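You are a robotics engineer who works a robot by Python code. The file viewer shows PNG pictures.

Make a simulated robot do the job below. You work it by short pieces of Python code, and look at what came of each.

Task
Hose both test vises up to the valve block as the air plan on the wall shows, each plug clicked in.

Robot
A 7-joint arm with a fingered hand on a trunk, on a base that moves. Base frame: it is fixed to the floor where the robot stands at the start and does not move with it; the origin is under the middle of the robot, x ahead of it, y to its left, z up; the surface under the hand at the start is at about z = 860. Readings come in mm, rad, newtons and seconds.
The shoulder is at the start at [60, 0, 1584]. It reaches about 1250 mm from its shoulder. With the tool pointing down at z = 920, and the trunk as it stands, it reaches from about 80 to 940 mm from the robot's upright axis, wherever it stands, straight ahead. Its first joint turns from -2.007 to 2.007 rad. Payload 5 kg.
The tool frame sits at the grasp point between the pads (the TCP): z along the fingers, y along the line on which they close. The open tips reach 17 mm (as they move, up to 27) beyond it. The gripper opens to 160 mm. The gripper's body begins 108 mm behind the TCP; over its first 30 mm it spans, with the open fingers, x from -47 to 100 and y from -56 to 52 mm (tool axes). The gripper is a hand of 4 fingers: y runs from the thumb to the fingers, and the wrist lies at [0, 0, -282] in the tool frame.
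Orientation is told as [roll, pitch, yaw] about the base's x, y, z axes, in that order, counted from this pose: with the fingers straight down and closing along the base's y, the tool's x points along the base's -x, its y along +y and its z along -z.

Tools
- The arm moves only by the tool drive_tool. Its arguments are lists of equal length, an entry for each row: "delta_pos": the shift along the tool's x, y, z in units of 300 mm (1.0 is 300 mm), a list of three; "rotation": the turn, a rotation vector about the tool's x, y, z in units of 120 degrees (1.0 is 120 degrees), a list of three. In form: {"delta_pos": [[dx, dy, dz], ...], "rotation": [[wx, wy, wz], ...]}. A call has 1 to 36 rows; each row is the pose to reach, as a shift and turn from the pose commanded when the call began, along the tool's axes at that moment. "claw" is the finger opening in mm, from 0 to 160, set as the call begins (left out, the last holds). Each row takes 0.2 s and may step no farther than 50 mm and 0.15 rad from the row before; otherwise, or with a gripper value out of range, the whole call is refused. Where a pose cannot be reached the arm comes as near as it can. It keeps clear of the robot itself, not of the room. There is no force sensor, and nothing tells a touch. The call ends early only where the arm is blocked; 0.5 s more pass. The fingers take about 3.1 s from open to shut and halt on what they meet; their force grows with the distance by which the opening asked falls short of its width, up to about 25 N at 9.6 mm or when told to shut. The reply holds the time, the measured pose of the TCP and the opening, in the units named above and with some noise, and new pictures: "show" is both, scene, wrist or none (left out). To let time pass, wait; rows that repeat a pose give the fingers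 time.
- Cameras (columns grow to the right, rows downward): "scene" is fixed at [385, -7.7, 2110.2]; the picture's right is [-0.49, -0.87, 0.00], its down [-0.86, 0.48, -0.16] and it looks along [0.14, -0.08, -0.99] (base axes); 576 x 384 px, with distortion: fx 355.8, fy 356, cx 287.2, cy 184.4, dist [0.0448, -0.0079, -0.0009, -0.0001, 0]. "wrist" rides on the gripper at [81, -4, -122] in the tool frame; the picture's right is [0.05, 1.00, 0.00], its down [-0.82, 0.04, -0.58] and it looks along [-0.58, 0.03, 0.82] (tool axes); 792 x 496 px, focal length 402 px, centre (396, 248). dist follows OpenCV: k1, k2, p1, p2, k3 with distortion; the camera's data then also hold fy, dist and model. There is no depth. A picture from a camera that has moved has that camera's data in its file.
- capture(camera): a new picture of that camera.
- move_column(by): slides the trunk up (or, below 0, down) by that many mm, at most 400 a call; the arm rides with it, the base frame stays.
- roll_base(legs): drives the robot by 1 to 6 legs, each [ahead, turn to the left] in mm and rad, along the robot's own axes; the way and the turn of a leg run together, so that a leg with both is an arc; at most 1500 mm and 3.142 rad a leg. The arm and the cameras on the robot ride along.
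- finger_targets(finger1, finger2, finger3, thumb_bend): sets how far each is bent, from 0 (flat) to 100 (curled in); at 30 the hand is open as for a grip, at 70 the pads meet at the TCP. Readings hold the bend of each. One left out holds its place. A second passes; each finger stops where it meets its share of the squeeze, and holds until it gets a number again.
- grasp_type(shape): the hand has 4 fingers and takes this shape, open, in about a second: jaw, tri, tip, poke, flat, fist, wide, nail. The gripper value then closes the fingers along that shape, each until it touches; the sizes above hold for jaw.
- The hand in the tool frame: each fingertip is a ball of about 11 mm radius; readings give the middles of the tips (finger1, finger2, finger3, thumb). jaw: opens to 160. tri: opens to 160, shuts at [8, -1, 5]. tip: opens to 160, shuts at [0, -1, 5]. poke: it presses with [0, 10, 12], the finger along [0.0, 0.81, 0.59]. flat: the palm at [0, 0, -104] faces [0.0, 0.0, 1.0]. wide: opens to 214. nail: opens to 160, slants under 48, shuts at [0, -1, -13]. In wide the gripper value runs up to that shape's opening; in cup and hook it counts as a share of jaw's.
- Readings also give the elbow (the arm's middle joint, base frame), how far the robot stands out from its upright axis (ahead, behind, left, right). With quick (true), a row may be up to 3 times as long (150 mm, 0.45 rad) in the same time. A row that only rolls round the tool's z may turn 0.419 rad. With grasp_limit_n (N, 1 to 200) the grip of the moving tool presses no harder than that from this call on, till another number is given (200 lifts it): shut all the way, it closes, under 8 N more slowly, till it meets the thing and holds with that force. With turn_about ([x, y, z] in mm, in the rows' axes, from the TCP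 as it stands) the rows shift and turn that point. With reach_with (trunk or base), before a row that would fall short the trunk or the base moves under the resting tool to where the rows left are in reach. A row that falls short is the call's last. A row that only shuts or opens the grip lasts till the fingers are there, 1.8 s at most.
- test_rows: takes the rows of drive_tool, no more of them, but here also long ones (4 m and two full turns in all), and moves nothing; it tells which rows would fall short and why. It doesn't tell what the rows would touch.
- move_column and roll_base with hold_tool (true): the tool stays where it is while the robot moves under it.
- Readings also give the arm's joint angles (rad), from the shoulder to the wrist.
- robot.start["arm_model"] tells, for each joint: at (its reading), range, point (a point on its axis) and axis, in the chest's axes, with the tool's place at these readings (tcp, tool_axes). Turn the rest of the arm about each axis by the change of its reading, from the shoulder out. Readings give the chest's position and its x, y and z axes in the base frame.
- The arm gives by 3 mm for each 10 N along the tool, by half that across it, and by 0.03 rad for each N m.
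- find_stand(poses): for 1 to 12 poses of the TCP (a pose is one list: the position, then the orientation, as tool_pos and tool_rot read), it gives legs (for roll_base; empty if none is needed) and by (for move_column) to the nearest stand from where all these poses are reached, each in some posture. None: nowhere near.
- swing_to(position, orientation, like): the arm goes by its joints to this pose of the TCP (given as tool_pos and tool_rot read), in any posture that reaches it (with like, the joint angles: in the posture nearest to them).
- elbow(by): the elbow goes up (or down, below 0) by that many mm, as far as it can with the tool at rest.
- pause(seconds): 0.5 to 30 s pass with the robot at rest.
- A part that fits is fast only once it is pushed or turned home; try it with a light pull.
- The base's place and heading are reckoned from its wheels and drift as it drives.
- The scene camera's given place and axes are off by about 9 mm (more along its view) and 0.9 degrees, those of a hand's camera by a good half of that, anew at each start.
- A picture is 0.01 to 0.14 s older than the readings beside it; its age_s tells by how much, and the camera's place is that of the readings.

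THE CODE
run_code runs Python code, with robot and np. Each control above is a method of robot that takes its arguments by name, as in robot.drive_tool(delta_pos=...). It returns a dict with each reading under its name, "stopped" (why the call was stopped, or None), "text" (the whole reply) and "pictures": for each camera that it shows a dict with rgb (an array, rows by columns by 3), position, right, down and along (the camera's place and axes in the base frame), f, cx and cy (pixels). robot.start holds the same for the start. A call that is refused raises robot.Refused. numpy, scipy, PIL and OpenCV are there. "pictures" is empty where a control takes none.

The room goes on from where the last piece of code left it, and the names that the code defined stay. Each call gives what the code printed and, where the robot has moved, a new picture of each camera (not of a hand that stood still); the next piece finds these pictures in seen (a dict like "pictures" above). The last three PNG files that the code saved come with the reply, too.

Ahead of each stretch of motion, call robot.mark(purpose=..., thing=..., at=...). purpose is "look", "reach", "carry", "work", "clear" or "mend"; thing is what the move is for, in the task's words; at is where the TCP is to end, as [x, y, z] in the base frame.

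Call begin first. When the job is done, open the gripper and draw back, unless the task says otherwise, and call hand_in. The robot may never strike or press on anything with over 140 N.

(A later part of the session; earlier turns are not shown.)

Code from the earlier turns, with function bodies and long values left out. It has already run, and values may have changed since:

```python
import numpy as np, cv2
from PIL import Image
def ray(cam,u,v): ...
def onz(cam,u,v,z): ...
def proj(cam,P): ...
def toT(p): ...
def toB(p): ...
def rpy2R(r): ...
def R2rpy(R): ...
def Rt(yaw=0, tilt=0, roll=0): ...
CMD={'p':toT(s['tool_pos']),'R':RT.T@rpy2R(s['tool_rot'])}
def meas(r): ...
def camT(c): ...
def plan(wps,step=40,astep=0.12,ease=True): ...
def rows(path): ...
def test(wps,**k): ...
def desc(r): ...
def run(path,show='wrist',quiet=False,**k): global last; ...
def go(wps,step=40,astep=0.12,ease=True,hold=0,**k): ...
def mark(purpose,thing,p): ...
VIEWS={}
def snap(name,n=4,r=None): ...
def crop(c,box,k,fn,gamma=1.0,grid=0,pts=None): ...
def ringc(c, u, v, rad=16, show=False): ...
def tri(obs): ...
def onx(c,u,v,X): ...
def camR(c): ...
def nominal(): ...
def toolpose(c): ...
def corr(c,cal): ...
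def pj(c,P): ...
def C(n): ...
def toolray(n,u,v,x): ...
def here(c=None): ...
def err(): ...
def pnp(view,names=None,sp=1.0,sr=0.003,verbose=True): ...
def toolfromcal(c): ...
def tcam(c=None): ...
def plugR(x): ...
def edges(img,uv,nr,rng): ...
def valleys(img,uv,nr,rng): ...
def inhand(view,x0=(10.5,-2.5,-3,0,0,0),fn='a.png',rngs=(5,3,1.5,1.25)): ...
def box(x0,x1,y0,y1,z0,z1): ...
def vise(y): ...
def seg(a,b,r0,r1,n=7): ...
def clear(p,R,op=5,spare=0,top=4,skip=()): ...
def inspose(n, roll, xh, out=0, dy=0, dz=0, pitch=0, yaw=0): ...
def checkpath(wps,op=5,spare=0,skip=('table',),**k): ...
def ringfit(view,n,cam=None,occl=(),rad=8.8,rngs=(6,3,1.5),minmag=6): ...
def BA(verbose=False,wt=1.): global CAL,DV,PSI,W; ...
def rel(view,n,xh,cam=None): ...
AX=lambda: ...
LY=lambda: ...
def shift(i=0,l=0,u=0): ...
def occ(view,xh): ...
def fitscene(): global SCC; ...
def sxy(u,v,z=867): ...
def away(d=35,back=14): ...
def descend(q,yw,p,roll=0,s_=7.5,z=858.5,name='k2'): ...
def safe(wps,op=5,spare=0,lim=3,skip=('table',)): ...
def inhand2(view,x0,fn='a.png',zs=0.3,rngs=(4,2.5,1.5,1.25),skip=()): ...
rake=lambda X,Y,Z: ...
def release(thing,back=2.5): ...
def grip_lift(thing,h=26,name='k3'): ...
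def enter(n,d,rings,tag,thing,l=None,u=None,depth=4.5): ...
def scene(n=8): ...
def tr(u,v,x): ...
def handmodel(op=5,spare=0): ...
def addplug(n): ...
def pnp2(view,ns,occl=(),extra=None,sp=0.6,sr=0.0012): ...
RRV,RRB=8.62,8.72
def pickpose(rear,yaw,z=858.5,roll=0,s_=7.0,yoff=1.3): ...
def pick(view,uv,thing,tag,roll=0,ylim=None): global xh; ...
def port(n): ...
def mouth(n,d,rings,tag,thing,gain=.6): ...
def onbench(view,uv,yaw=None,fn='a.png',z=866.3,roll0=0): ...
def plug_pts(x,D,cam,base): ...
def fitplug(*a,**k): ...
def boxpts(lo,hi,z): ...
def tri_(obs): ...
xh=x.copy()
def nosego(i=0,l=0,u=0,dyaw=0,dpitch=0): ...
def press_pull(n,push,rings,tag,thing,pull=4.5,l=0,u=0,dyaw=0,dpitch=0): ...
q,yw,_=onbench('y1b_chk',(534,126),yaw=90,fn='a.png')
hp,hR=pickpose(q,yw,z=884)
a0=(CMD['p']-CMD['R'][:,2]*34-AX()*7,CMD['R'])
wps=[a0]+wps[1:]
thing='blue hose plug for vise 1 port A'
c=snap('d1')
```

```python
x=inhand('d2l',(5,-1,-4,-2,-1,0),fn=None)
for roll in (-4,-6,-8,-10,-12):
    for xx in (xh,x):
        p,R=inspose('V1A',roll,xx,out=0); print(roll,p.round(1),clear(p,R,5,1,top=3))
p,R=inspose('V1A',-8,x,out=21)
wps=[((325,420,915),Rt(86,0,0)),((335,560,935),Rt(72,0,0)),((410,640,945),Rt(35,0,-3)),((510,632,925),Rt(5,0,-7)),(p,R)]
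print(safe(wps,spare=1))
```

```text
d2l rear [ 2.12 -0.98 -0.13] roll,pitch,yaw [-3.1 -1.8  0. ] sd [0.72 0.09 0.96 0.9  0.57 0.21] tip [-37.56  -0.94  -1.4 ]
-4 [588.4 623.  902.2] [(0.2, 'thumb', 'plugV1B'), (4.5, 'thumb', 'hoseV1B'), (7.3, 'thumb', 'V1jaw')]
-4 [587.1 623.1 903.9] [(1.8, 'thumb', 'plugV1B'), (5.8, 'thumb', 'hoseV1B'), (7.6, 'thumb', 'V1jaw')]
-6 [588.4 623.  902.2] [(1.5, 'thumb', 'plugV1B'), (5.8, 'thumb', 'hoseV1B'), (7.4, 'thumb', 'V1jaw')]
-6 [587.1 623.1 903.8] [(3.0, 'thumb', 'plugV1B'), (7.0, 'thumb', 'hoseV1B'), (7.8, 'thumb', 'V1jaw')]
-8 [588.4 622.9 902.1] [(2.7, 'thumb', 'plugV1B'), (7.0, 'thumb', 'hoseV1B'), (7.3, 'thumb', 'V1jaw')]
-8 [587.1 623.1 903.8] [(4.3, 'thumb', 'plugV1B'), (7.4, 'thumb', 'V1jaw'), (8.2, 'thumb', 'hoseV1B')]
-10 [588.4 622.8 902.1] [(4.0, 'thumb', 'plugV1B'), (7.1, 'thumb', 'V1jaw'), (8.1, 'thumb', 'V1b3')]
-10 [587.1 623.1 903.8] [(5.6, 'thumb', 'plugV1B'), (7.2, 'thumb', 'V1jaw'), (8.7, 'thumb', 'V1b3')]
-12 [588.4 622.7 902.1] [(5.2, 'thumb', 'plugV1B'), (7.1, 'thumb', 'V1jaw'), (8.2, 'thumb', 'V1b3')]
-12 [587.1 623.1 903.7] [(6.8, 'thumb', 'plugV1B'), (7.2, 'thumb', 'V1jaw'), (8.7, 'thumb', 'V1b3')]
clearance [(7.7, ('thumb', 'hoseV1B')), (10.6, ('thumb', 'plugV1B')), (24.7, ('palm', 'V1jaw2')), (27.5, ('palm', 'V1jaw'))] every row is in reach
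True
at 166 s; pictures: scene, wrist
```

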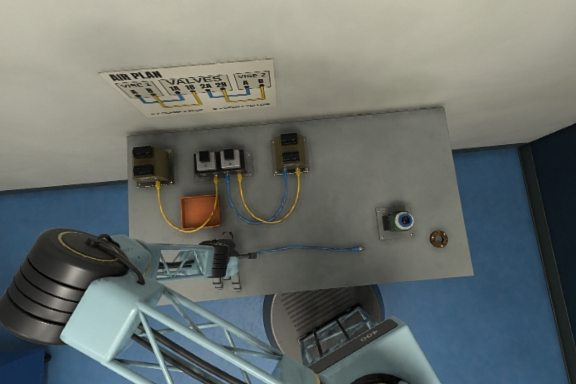

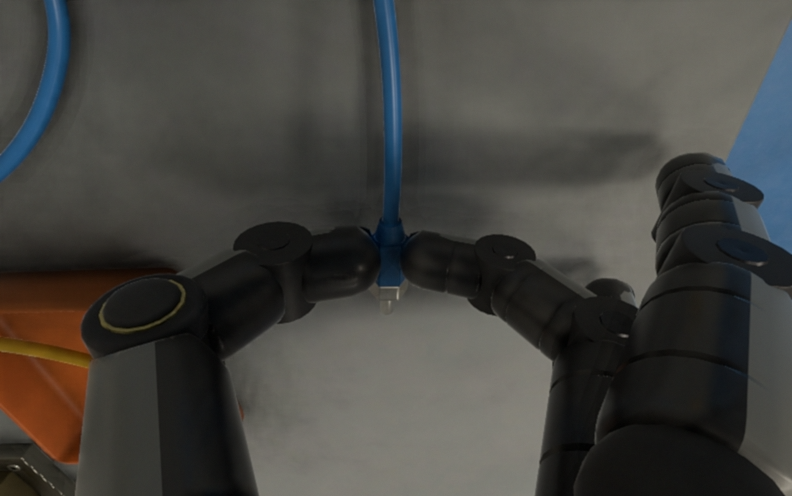

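```python
thing='blue hose plug to vise 1 port A'
mark('carry',thing,p)
r=go([((328,385,900),Rt(86,0,0)),((325,450,915),Rt(85,0,0))],step=25,claw=0,grasp_limit_n=25); c=snap('d3'); print(r['fingertips'],r['bend'])
x=inhand('d3',xh,fn=None); xh=inhand2('d3',xh)
```

```text
t 167.7 pos [326.5 450.8 918.3] err [1.5 0.8 3.3] rot err [-0.12 -0.1   0.3 ] open 4.0 stopped None q [-0.618, 1.314, -0.033, 1.895, -0.414, -0.073, -1.618]
[[30.4, 96.5, 2.8], [-0.4, 13.1, -10.4], [-30.0, 96.1, 3.1], [0.0, -16.2, -13.1]] [25.0, 73.0, 26.0, 59.0]
d3 rear [ 2.37 -0.57 -0.33] roll,pitch,yaw [-2.5 -1.5 -0. ] sd [0.73 0.09 0.94 0.84 0.56 0.2 ] tip [-37.32  -0.57  -1.36]
d3 rear [ 3.5  -0.62 -1.88] roll,pitch,yaw [-2.4 -0.6  0.1] tip [-36.19  -0.57  -2.26]
at 168 s; pictures: scene, wrist, a.png
```

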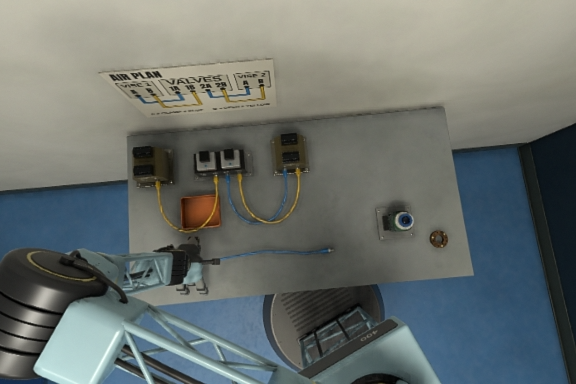

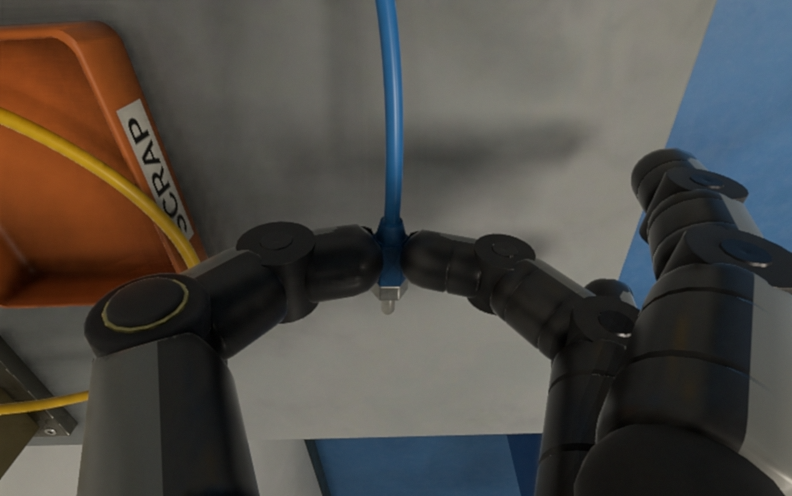

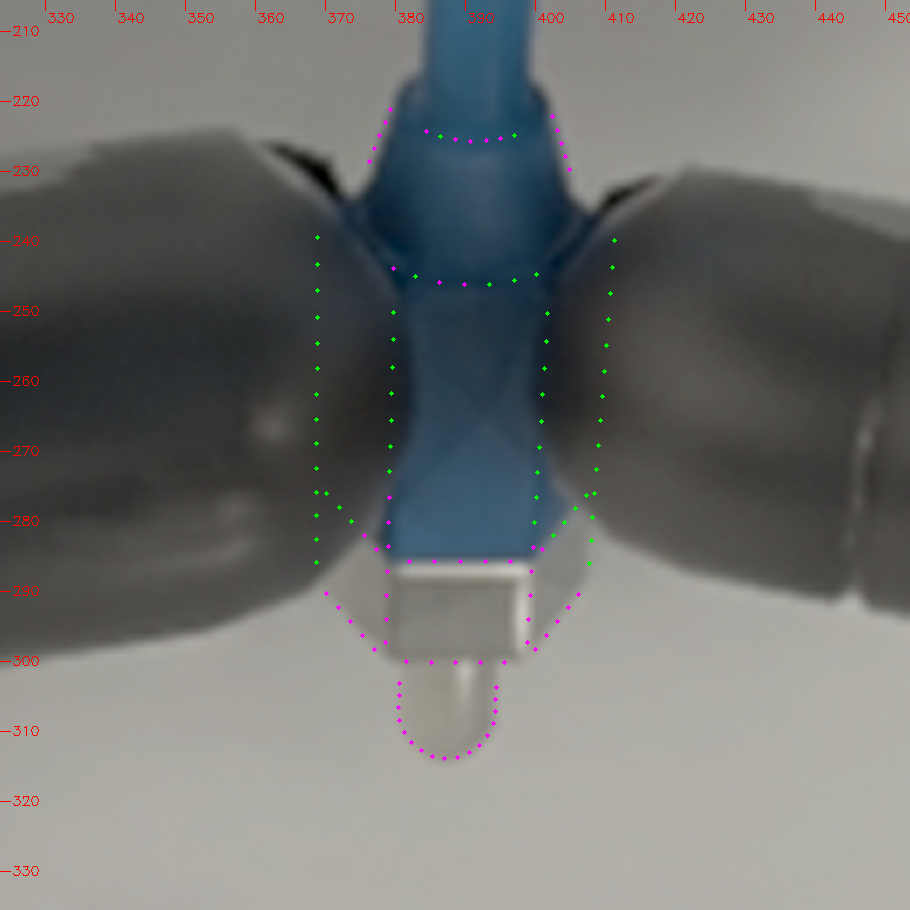

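```python
p,R=inspose('V1A',-7,xh,out=20)
wps=[((335,565,930),Rt(72,0,0)),((410,642,938),Rt(35,0,-3)),((505,634,920),Rt(6,0,-6)),(p,R)]
if safe(wps,spare=1):
    mark('carry',thing,p)
    r=go(wps,step=28,astep=.11); c=snap('d4'); x=inhand('d4',xh,fn=None); xh=inhand2('d4',xh)
    cam=pnp2('d4',['V1A'],occ('d4',xh)); d,a=rel('d4','V1A',xh,cam)
    crop(scene(),(110,120,380,310),5,'b.png',.8,20)
```

```text
clearance [(5.4, ('thumb', 'hoseV1B')), (7.6, ('thumb', 'plugV1B')), (23.8, ('palm', 'V1jaw2')), (26.5, ('palm', 'V1jaw'))] every row is in reach
t 172.0 pos [568.9 623.  905.1] err [0.4 0.6 2.9] rot err [-0.05 -0.14 -0.2 ] open 3.9 stopped None q [-0.557, 1.618, -0.201, 0.862, 0.197, 0.777, -0.749]
d4 rear [ 3.96 -0.61 -2.07] roll,pitch,yaw [-2.4 -2.2 -0.1] sd [0.67 0.09 0.91 0.8  0.61 0.21] tip [-35.71  -0.65  -3.59]
d4 rear [ 3.91 -0.57 -1.98] roll,pitch,yaw [-2.6 -2.3 -0.1] tip [-35.76  -0.67  -3.56]
  ring V1A [381.5 316. ] [-2.48 -0.31  8.65] 39 0.02
  pnp [2.24 0.47 0.21] [-0.02  0.05 -0.01] {'V1A': [0.03, 0.01]}
d4 tool [569.08 625.36 905.21] tool-cmd [0.59 2.95 3.05] nose rel. port (in,left,up) [-6.42  2.91  4.43] axis yaw,up deg [-0.1  1.8]
at 172 s; pictures: scene, wrist, a.png, b.png
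```

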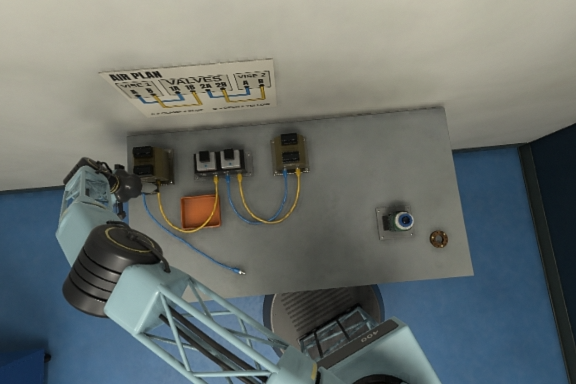

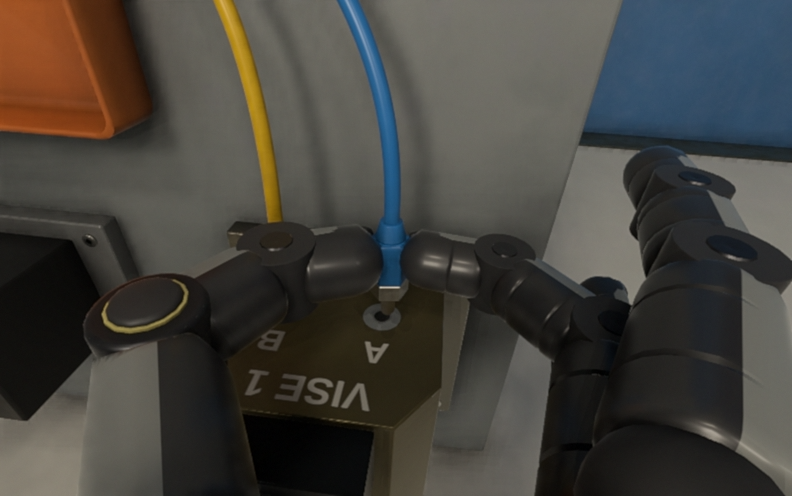

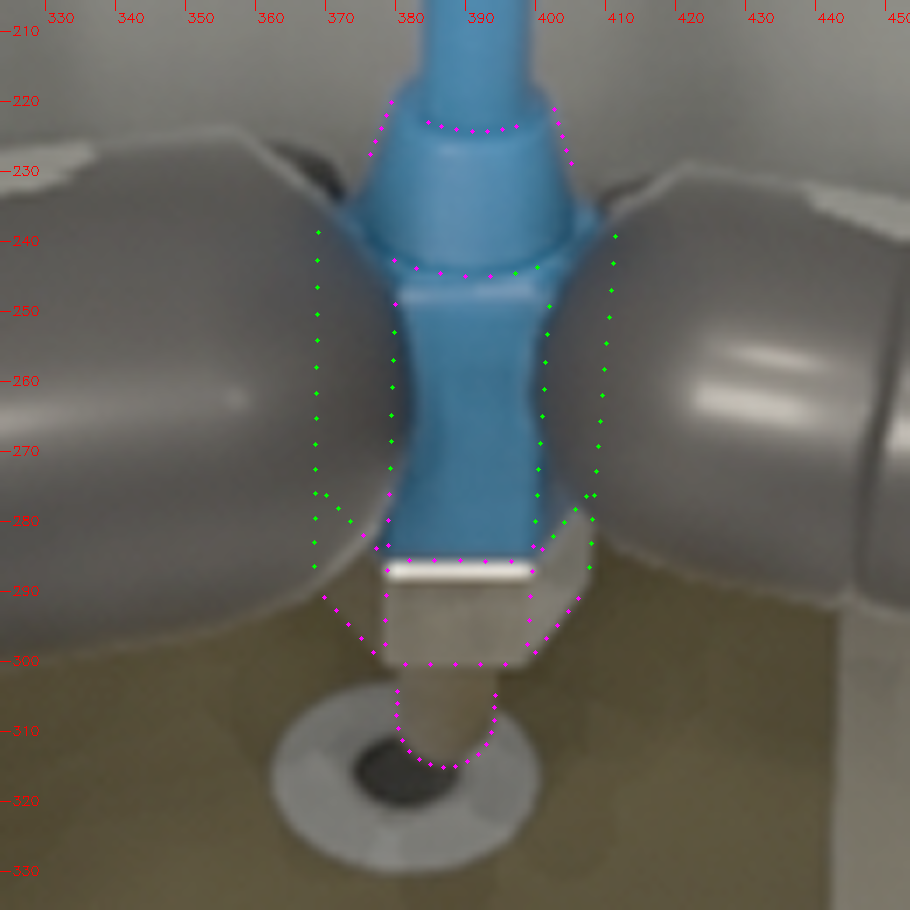

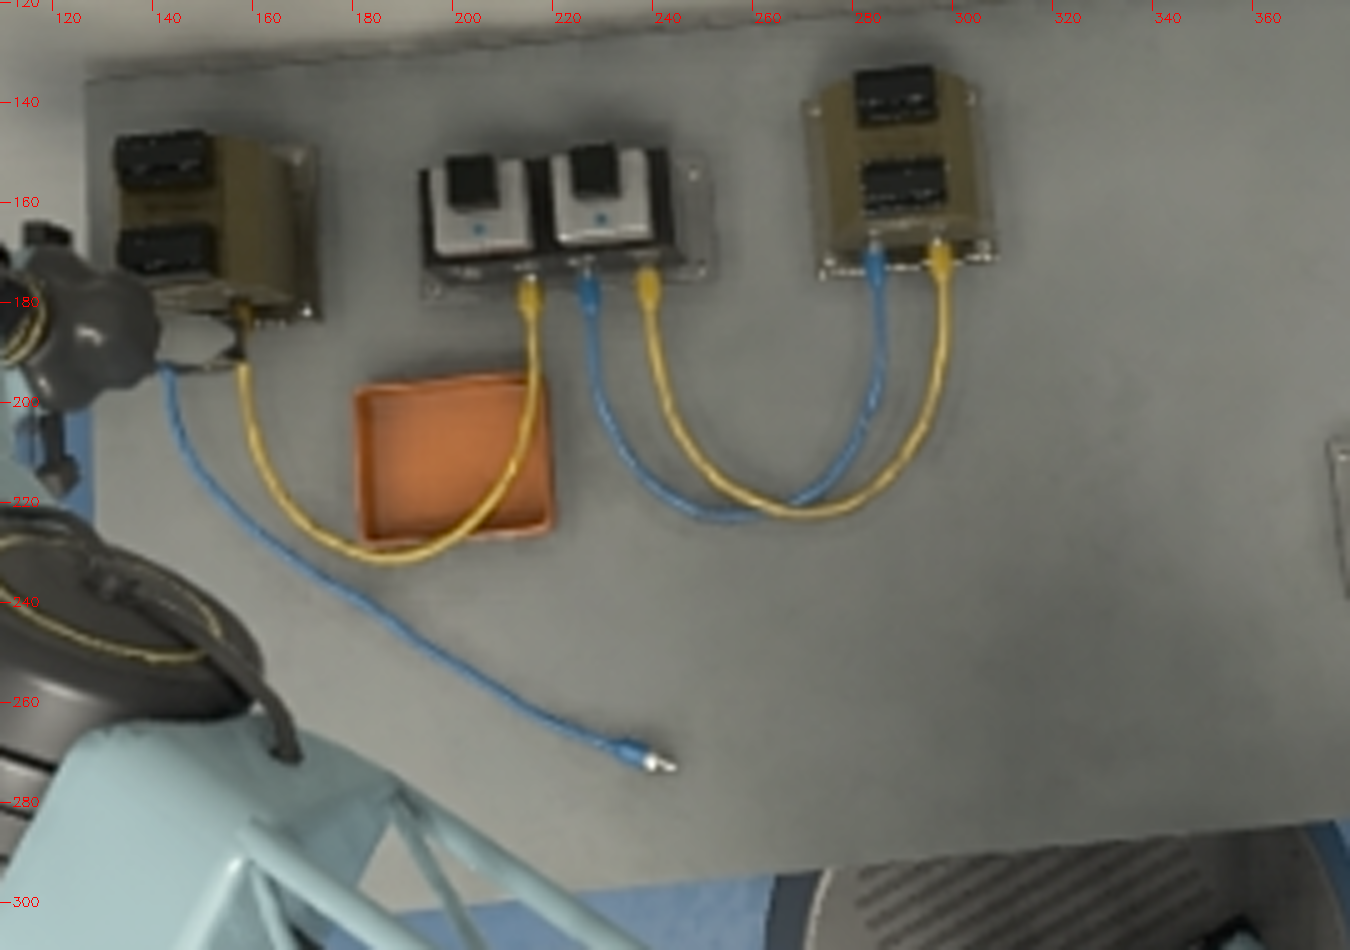

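```python
w=nosego(4.0,-2.6,-4.0,0,1.5); print(clear(w[0]+[0,1,2],w[1],5,1,top=3))
mark('work',thing,w[0]+AX()*16)
r=go([w],step=3.5,astep=.03); c=snap('d5'); x=inhand('d5',xh,fn=None)
cam=pnp2('d5',['V1A'],occ('d5',xh)); d,a=rel('d5','V1A',xh,cam); crop(c,(310,200,470,350),6,'c.png',.6,10); print(RRV,RRB)
```

```text
[(3.4, 'thumb', 'plugV1B'), (3.6, 'thumb', 'hoseV1B'), (18.5, 'f3', 'table')]
t 172.9 pos [573.3 620.6 902.1] err [0.8 0.8 3. ] rot err [-0.1   0.02  0.09] open 3.8 stopped None q [-0.532, 1.637, -0.187, 0.822, 0.199, 0.812, -0.771]
d5 rear [ 3.44 -0.58 -1.25] roll,pitch,yaw [-2.2 -2.6 -0.1] sd [0.66 0.09 0.9  0.86 0.59 0.22] tip [-36.22  -0.64  -3.07]
  ring V1A [386.  317.5] [-2.01 -0.53  8.68] 40 0.02
  pnp [1.76 0.59 0.36] [-0.02  0.04 -0.01] {'V1A': [0.03, 0.01]}
d5 tool [573.03 622.63 901.63] tool-cmd [0.59 2.79 2.52] nose rel. port (in,left,up) [-2.4   0.3  -0.19] axis yaw,up deg [0.1 0.2]
8.62 8.72
at 173 s; pictures: scene, wrist, c.png
```

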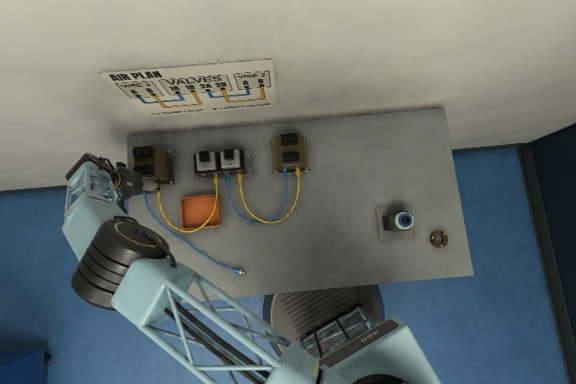

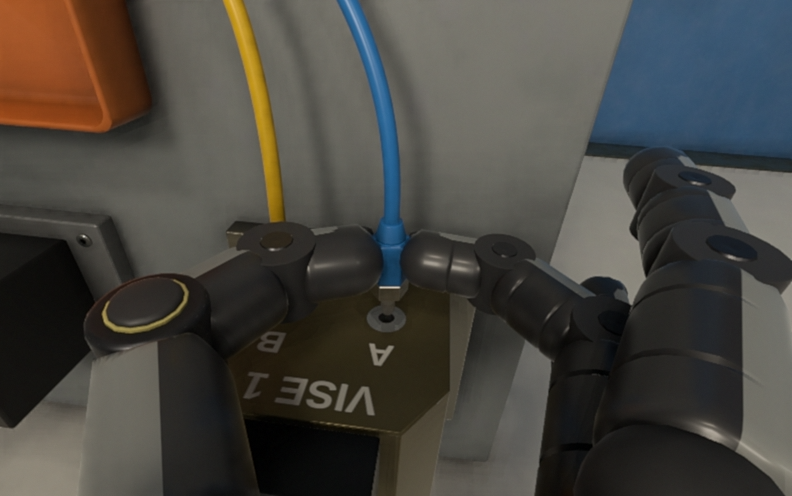

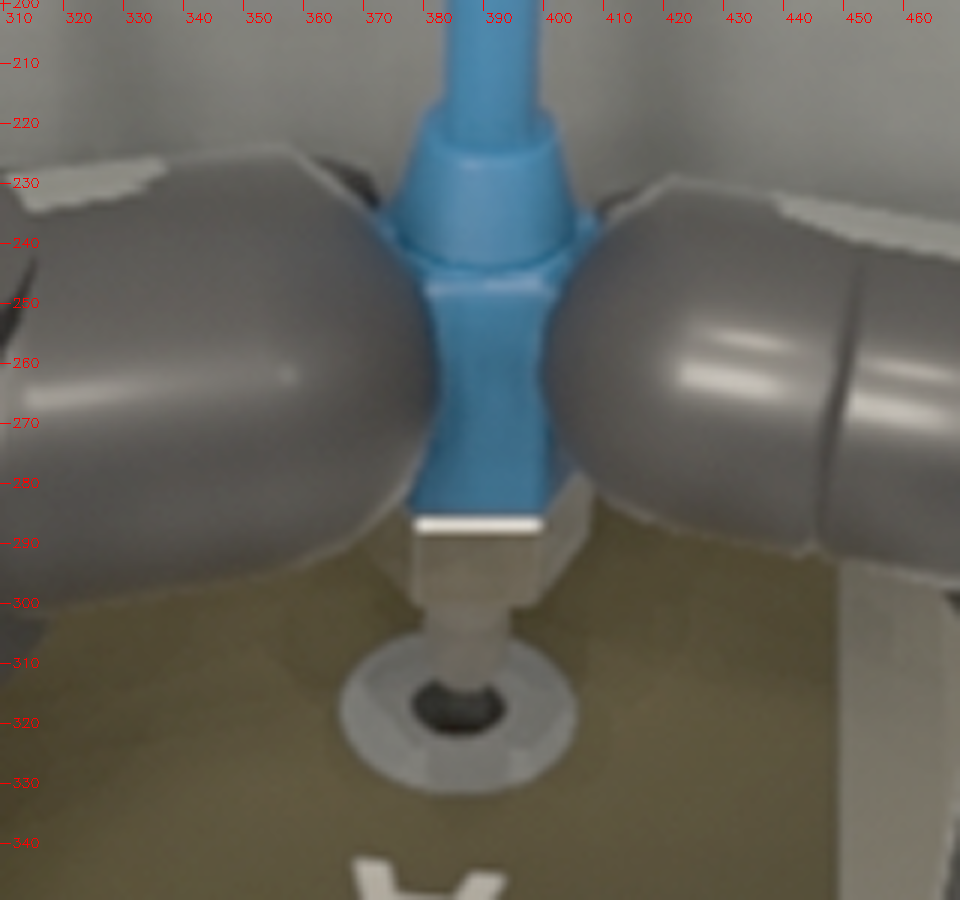

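```python
d,over=enter('V1A',d,['V1A'],'d6',thing); print(d,over)
if d[0]>2.3 and abs(d[1])<1.3 and over<3.3:
    ok=press_pull('V1A',13.5-d[0]-over+6.5,[],'d7',thing)
```

```text
t 173.9 pos [579.4 620.6 900.6] err [0.  0.9 1.4] rot err [-0.1   0.02  0.09] open 3.8 stopped None q [-0.525, 1.649, -0.187, 0.798, 0.195, 0.826, -0.773]
  ring V1A [387.7 308.8] [-1.71 -0.17  8.59] 36 0.03
  pnp [ 1.5   0.22 -0.24] [-0.01  0.04 -0.01] {'V1A': [0.14, 0.03]}
d6 tool [578.9  622.   900.88] tool-cmd [-0.44  2.29  1.66] nose rel. port (in,left,up) [ 3.47 -0.43 -0.95] axis yaw,up deg [0.  0.2]
[ 3.46740028 -0.4280874  -0.95331123] 0.4185767311784696
t 175.6 pos [589.5 621.4 899.8] err [-5.9  1.6  0.6] rot err [-0.1   0.07 -0.02] open 3.8 stopped None q [-0.511, 1.672, -0.19, 0.74, 0.192, 0.859, -0.773]
  pnp [0. 0. 0.] [0. 0. 0.] {}
d7a tool [588.86 620.98 900.14] tool-cmd [-6.6   1.15  0.92] nose rel. port (in,left,up) [13.41 -1.48 -1.7 ] axis yaw,up deg [0.1 0.2]
overtravel 6.6
t 176.9 pos [589.1 620.4 900.1] err [4.7 0.7 0.9] rot err [ 0.02 -0.21 -0.03] open 4.2 stopped None q [-0.515, 1.66, -0.187, 0.768, 0.188, 0.838, -0.773]
  pnp [0. 0. 0.] [0. 0. 0.] {}
d7b tool [588.71 620.02 900.19] tool-cmd [4.35 0.27 0.97] nose rel. port (in,left,up) [13.25 -2.49 -1.49] axis yaw,up deg [-0.   0.4]
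[[30.1, 94.8, 4.8], [-0.3, 12.9, -10.8], [-30.6, 94.7, 4.9], [0.0, -16.2, -13.1]]
at 177 s; pictures: scene, wrist, a.png, b.png
```

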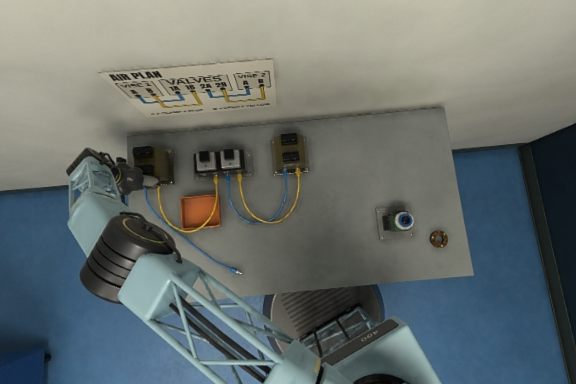

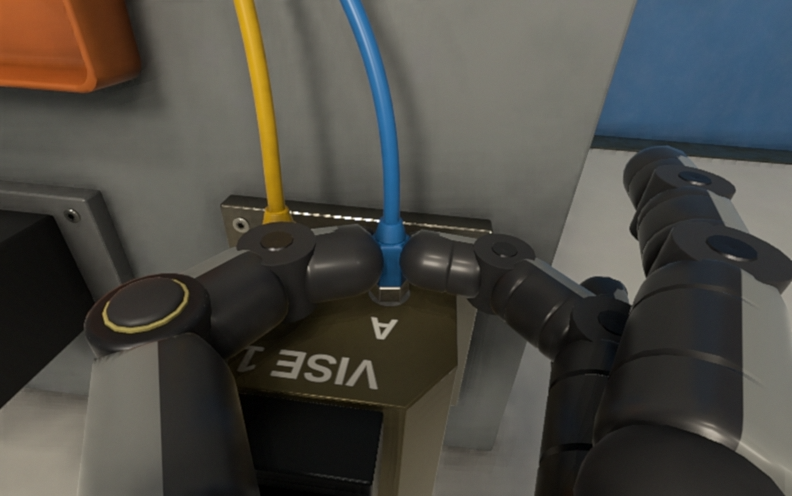

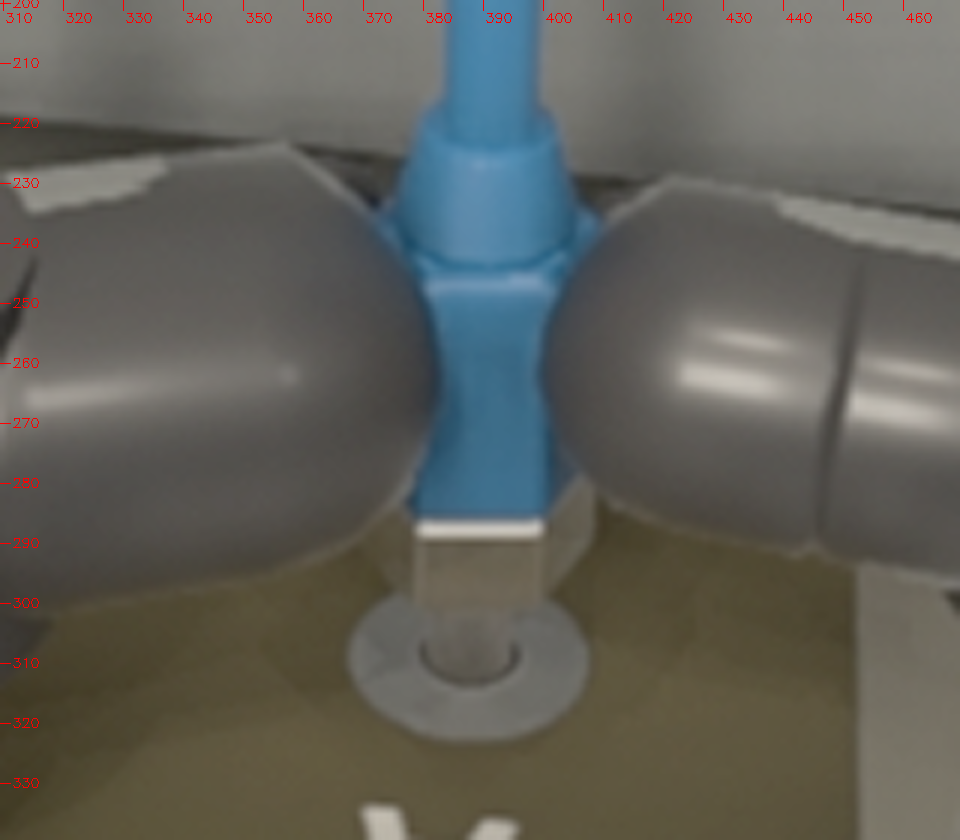

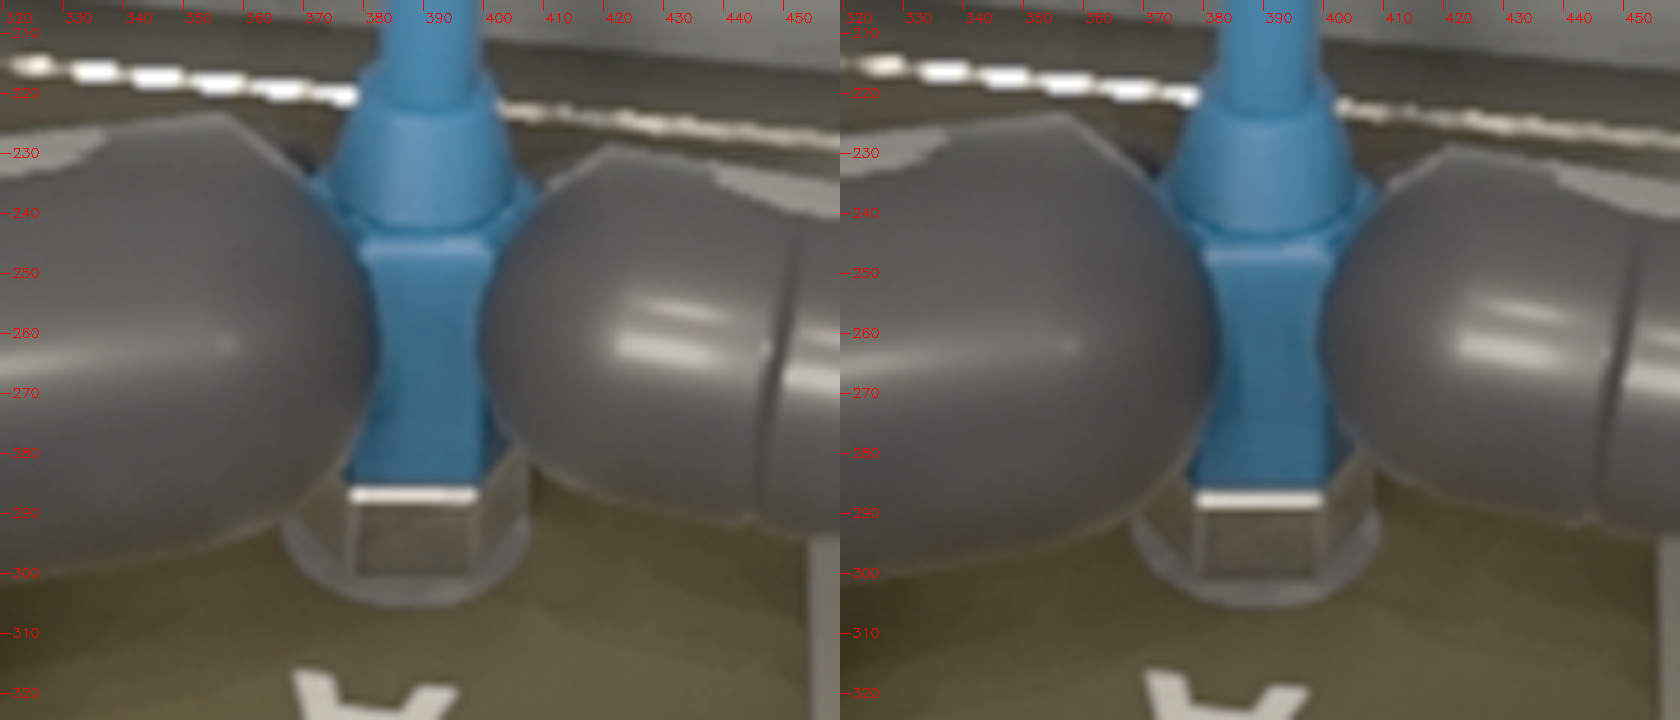

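```python
sc=scene(12); crop(sc,(205,250,260,290),20,'a.png',.8,5)
```

```text
at 177 s; pictures: a.png
```

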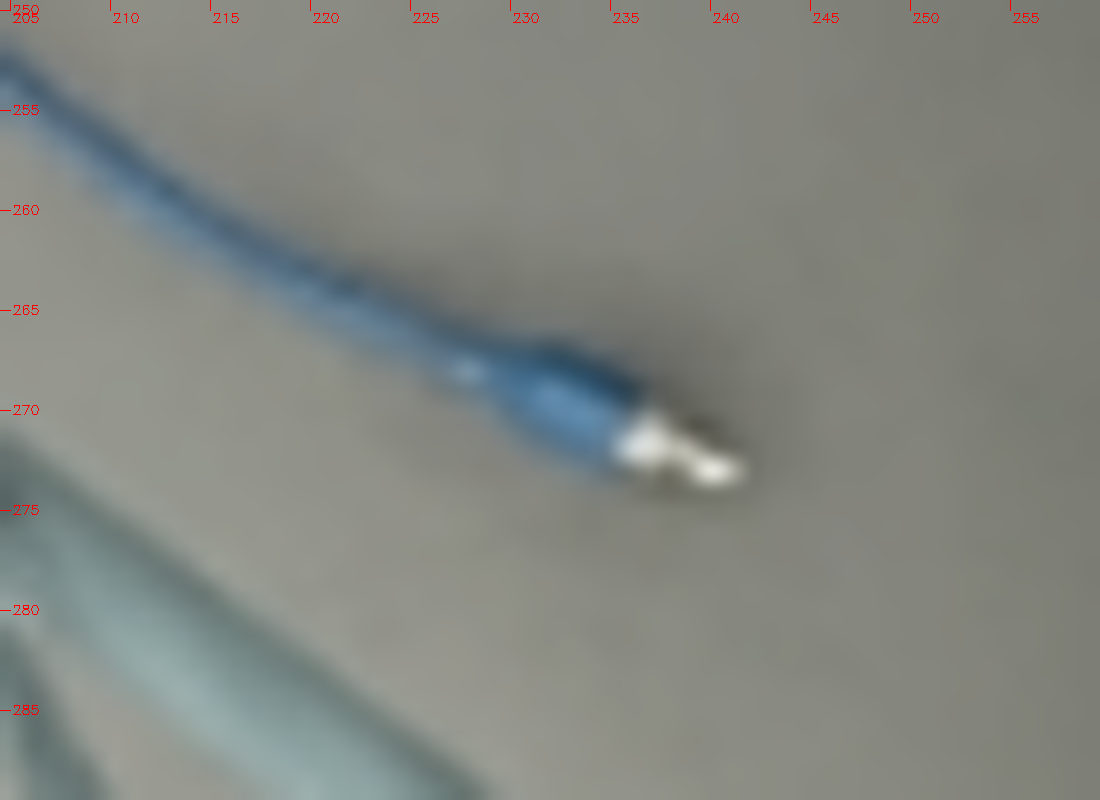

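```python
rear=sxy(230.6,268.5); nose=sxy(241.2,273.2); hd=np.degrees(np.arctan2(*(nose-rear)[[1,0]])); print(rear,nose,hd)
rear=rear+[-2.5,-1.3,0]
hp,hR=pickpose(rear,hd,z=884,s_=8)
addplug('V1A')
wps=[(CMD['p']+AX()*2.5-CMD['R'][:,2]*34-AX()*18,CMD['R']),((510,590,975),Rt(-20,0,-3)),((390,470,975),Rt(-70,0,0)),(hp+[12,16,42],Rt(hd+8,0,0)),(hp,hR)]
if safe(wps,op=24,spare=1,lim=2):
    release('blue hose plug in vise 1 port A')
    thing='blue hose plug for valve port 1A'
    mark('reach',thing,hp)
    r=go(wps,step=34,astep=.125,claw=28,grasp_limit_n=200); c=snap('e1')
    crop(c,(300,130,480,330),5,'a.png',.7,10)
    crop(scene(),(110,120,380,310),5,'b.png',.8,20)
```

```text
[289.00028234 352.35468674 867.        ] [270.39180344 317.30475412 867.        ] -117.96443146629188
clearance [(4.2, ('thumb', 'plugV1B')), (4.9, ('f2', 'plugV1A')), (7.6, ('thumb', 'hoseV1B')), (8.1, ('f2', 'hoseV1A'))] every row is in reach
t 178.0 pos [586.8 620.7 899.1] err [-0.1  0.9 -0.1] rot err [-0.04  0.08  0.15] open 19.6 stopped None q [-0.513, 1.663, -0.187, 0.761, 0.188, 0.846, -0.773]
nail [[29.6, 107.2, -1.4], [0.0, 21.9, -12.6], [-29.5, 110.3, -2.1], [-0.1, -24.6, -13.0]] [17.0, 70.0, 14.0, 54.0]
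t 182.4 pos [284.1 342.6 883.4] err [ 0.2 -0.7 -0.6] rot err [ 0.12 -0.13 -0.08] open 29.1 stopped None q [-0.077, 1.504, 0.368, 2.051, 0.768, -0.545, 0.323]
at 182 s; pictures: scene, wrist, a.png, b.png
```

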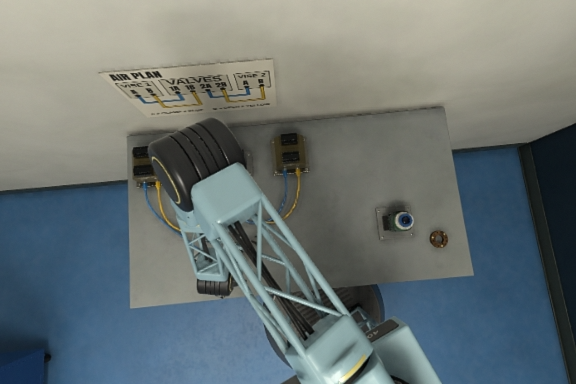

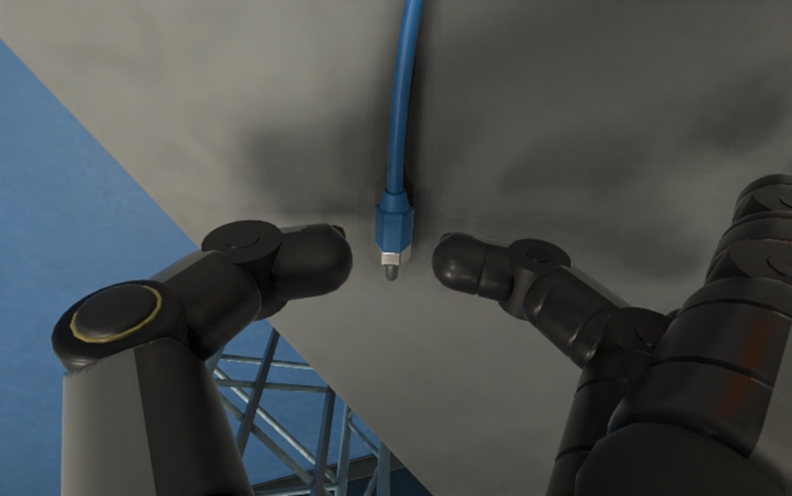

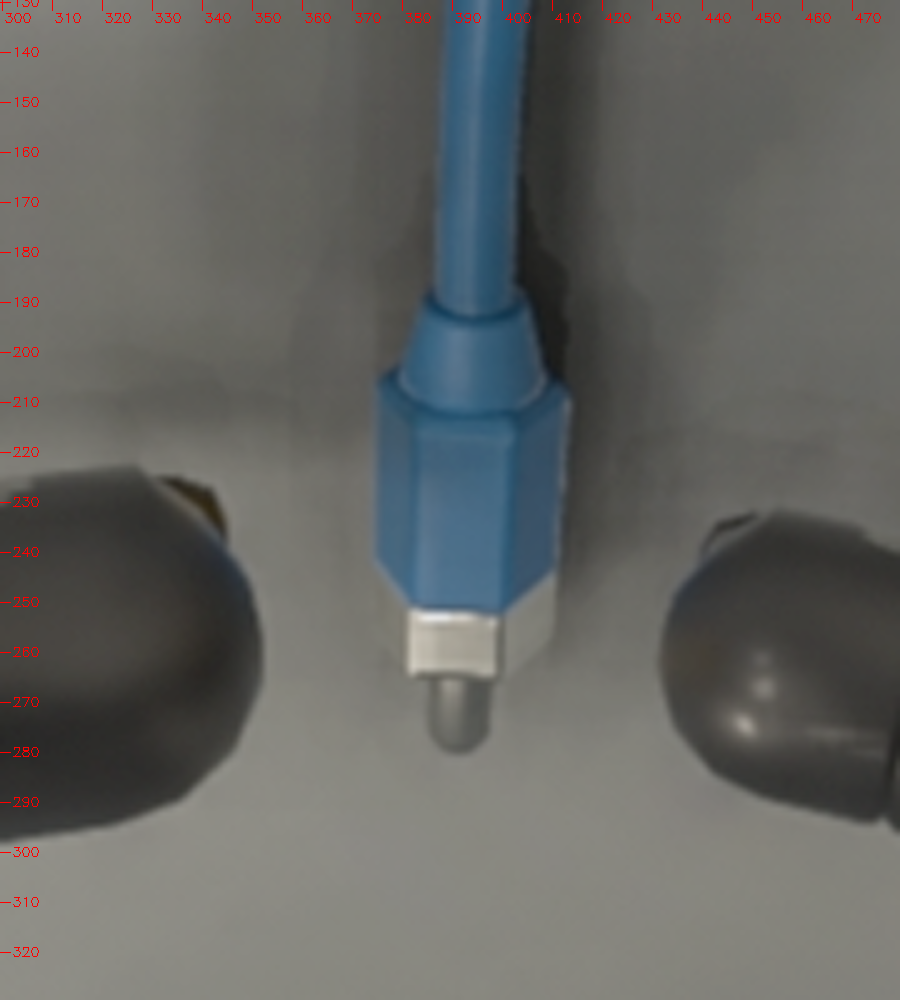

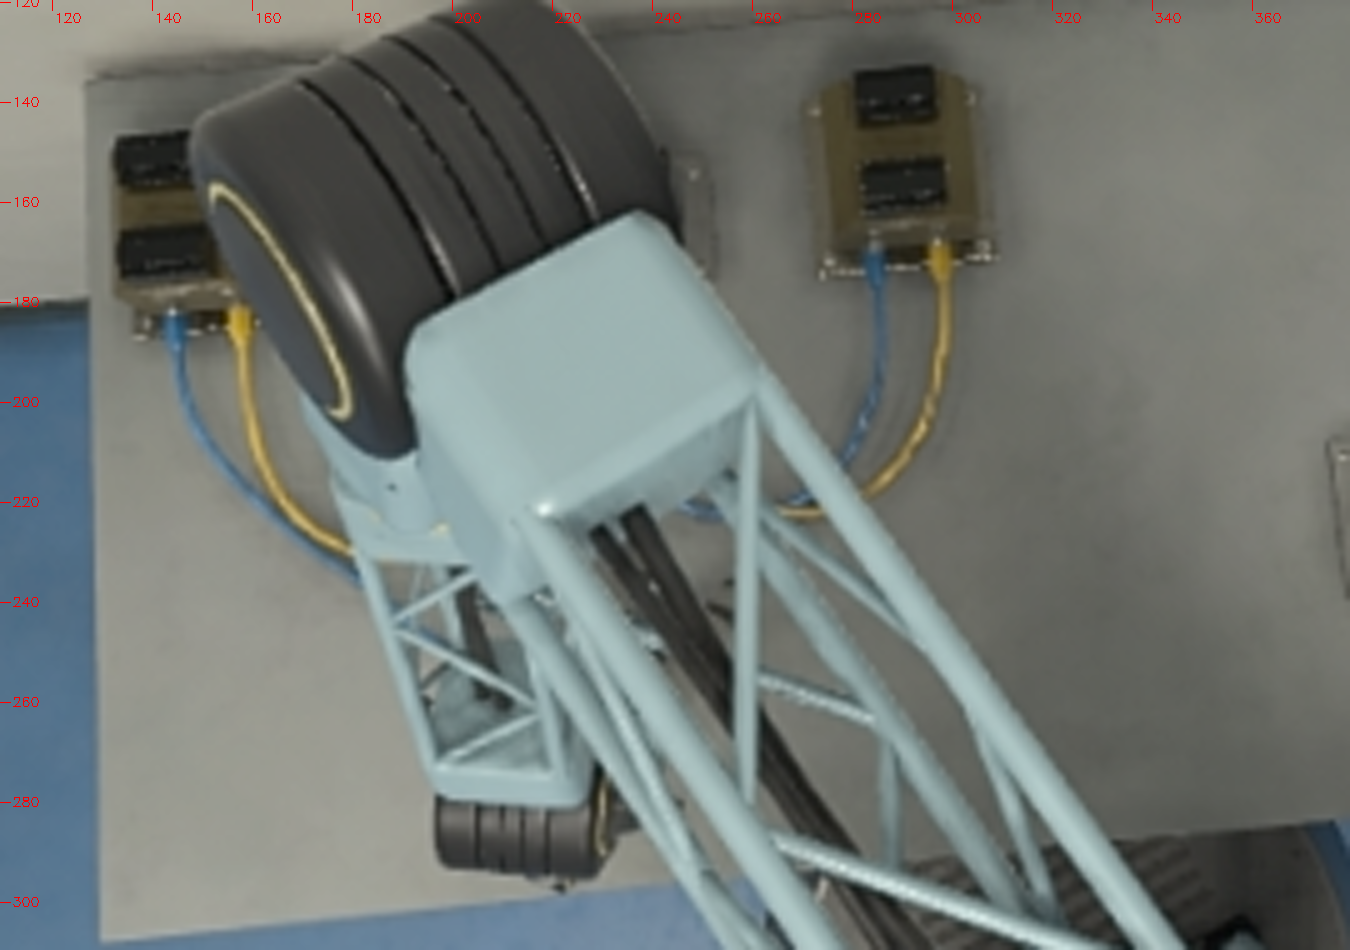

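```python
pick('e1',(394,207),thing,'e2')
```

```text
plug rear [286.8 346.5 865.4] roll,pitch [ 7.4 -0.6] yaw -118.0 tool [283.1 341.5 883.3] tool-cmd [-0.8 -1.9 -0.7] in tool [ 6.2  0.9 17.9]
clear [(63.6, 'f1', 'tray'), (106.7, 'f2', 'tray'), (117.7, 'f1', 'hose2B'), (120.1, 'f1', 'hose2A')]
t 183.7 pos [286.5 340.3 859.1] err [ 1.3 -0.9  0.6] rot err [ 0.12 -0.13  0.04] open 29.1 stopped None q [-0.077, 1.546, 0.358, 2.009, 0.75, -0.538, 0.321]
e2d rear [ 6.64 -2.14 -4.65] roll,pitch,yaw [ 5.7 -0.4  0.4] sd [0.45 0.06 0.61 0.59 0.42 0.16] tip [-33.05  -1.83  -4.95]
not gripped
at 184 s; pictures: scene, wrist
```

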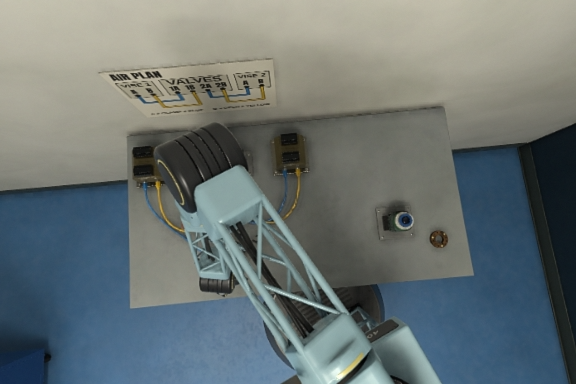

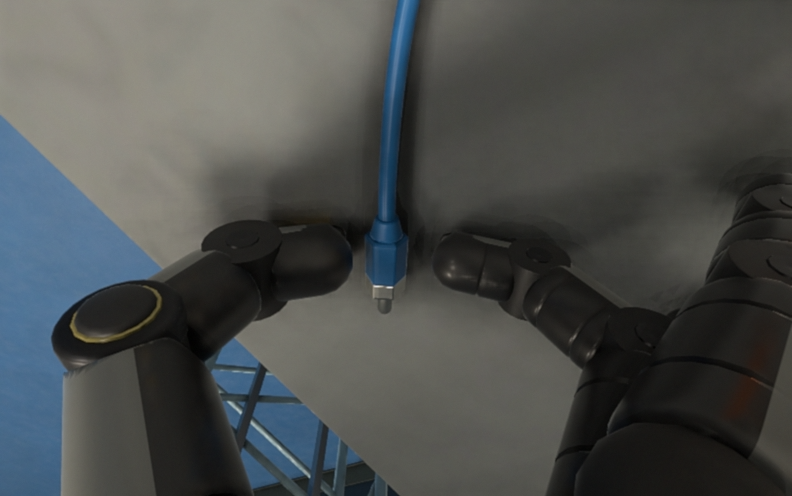

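```python
ims=[crop(VIEWS[v],(325,205,455,325),5,'b.png',.55,10) for v in ['d2d','b2d','e2d']]
Image.fromarray(np.hstack(ims)).save('b.png')
x=inhand('e2d',(8.5,-2,-7.5,5,0,0))
for v in ['k2','z2','a2d','b2d','d2d','e2d']: print(v,VIEWS[v]['meas'][0].round(1),toolpose(VIEWS[v])[0].round(1))
```

```text
e2d rear [ 6.66 -2.14 -4.69] roll,pitch,yaw [ 5.7 -0.4  0.4] sd [0.45 0.05 0.61 0.59 0.42 0.16] tip [-33.03  -1.84  -4.98]
k2 [483.4 -16.6 858.2] [481.6 -15.1 859.4]
z2 [508.5 -29.8 858.5] [509.1 -29.9 858.9]
a2d [266.1 438.4 859.3] [264.9 440.3 858.6]
b2d [250.7 347.9 857.9] [248.8 347.8 859.1]
d2d [332.9 349.4 859.5] [331.6 349.  858.2]
e2d [286.5 340.3 859.1] [284.9 341.3 860.5]
at 184 s; pictures: b.png, a.png
```

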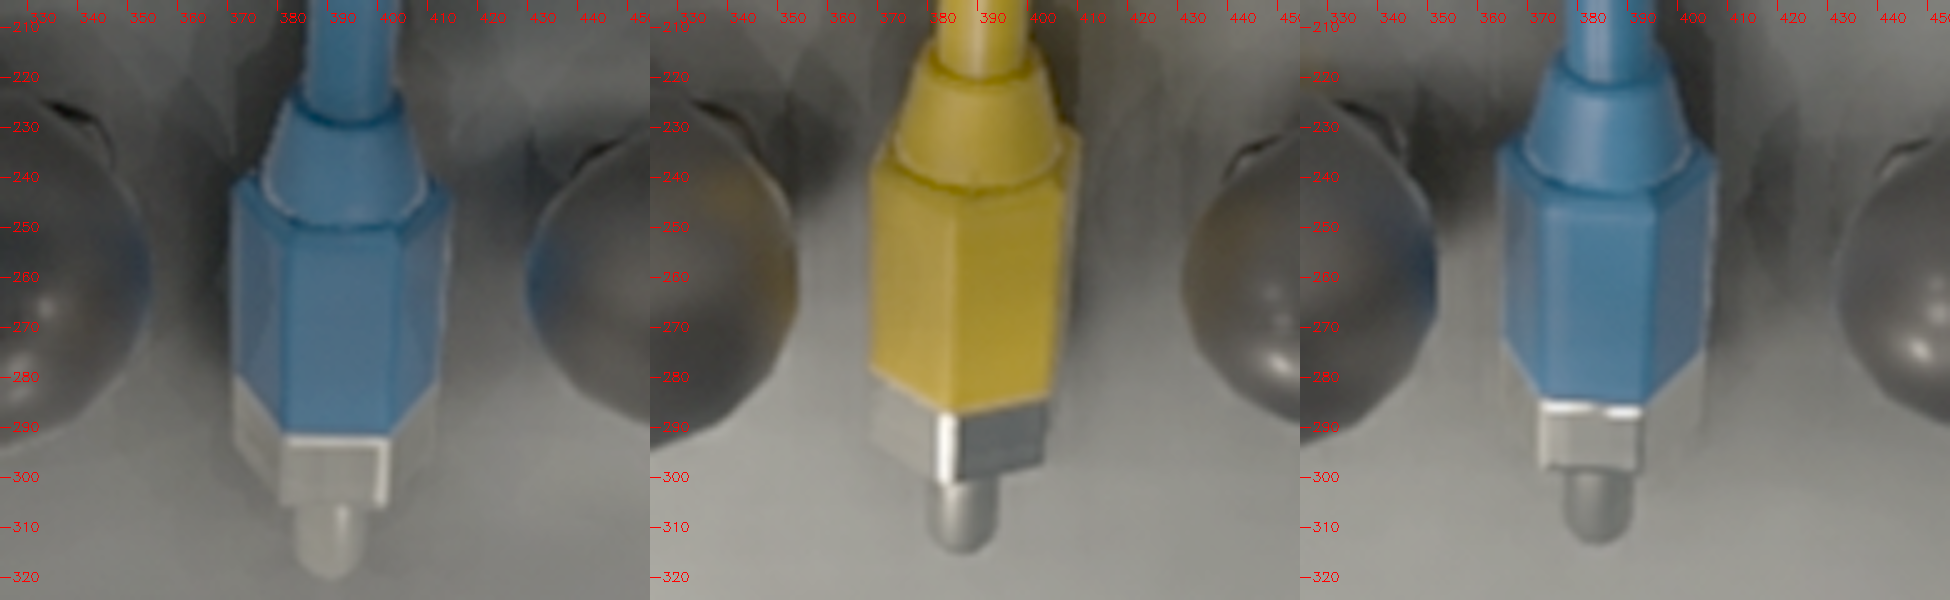

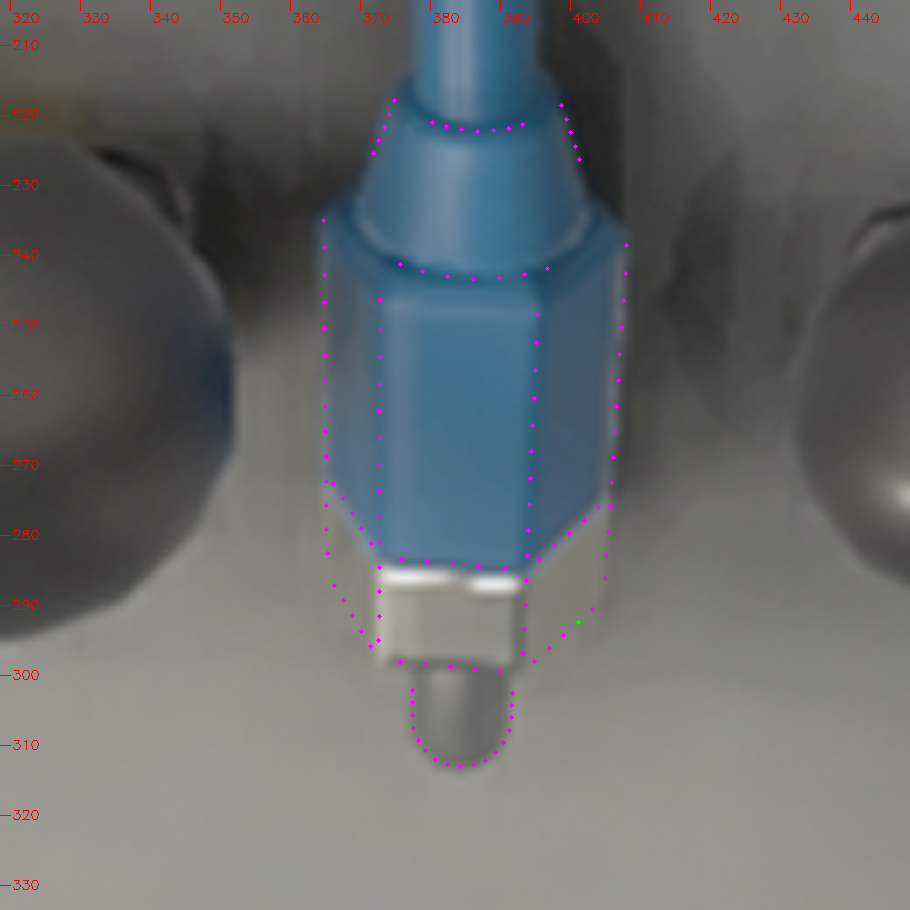

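```python
tp=CMD['p']+CMD['R']@np.array([-.8,-.4,1.5])
mark('reach',thing,tp); r=go([(tp,CMD['R'])],claw=0,grasp_limit_n=10,show=None,hold=2); print(r['fingertips'],r['bend'])
if r['opening']>4.5:
    mark('carry',thing,CMD['p']+[0,0,27]); r=go([(CMD['p']+[0,0,27],CMD['R'])],step=8); print(r['fingertips'],r['bend']); snap('e2l')
    x=inhand('e2l',(7,-1.3,-3,0,-2,0),fn=None); xh=inhand2('e2l',(7,-1.3,-2,0,-2,0))
```

```text
t 184.8 pos [285.4 340.1 858.7] err [ 0.9 -0.6  1.7] rot err [ 0.18 -0.03  0.04] open 11.0 stopped None q [-0.075, 1.55, 0.358, 2.007, 0.745, -0.541, 0.323]
[[30.1, 123.7, -15.1], [0.1, 14.6, -11.5], [-30.3, 124.0, -15.1], [-0.1, -19.6, -14.3]] [2.0, 73.0, 2.0, 57.0]
t 186.2 pos [283.5 340.6 885.1] err [-1.  -0.1  1.1] rot err [ 0.12 -0.13  0.04] open 8.3 stopped None q [-0.075, 1.499, 0.367, 2.059, 0.761, -0.545, 0.328]
[[30.2, 97.2, 4.2], [0.0, 13.7, -11.8], [-30.4, 96.2, 3.9], [-0.1, -19.7, -14.5]] [25.0, 73.0, 26.0, 57.0]
e2l rear [ 7.28 -1.92 -5.71] roll,pitch,yaw [ 6.1 -2.2  0.1] sd [0.63 0.08 0.84 0.66 0.51 0.18] tip [-32.4   -1.83  -7.22]
e2l rear [ 4.96 -1.95 -2.56] roll,pitch,yaw [ 7.3 -3.9  0.3] tip [-34.65  -1.78  -5.25]
at 186 s; pictures: scene, wrist, a.png
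```

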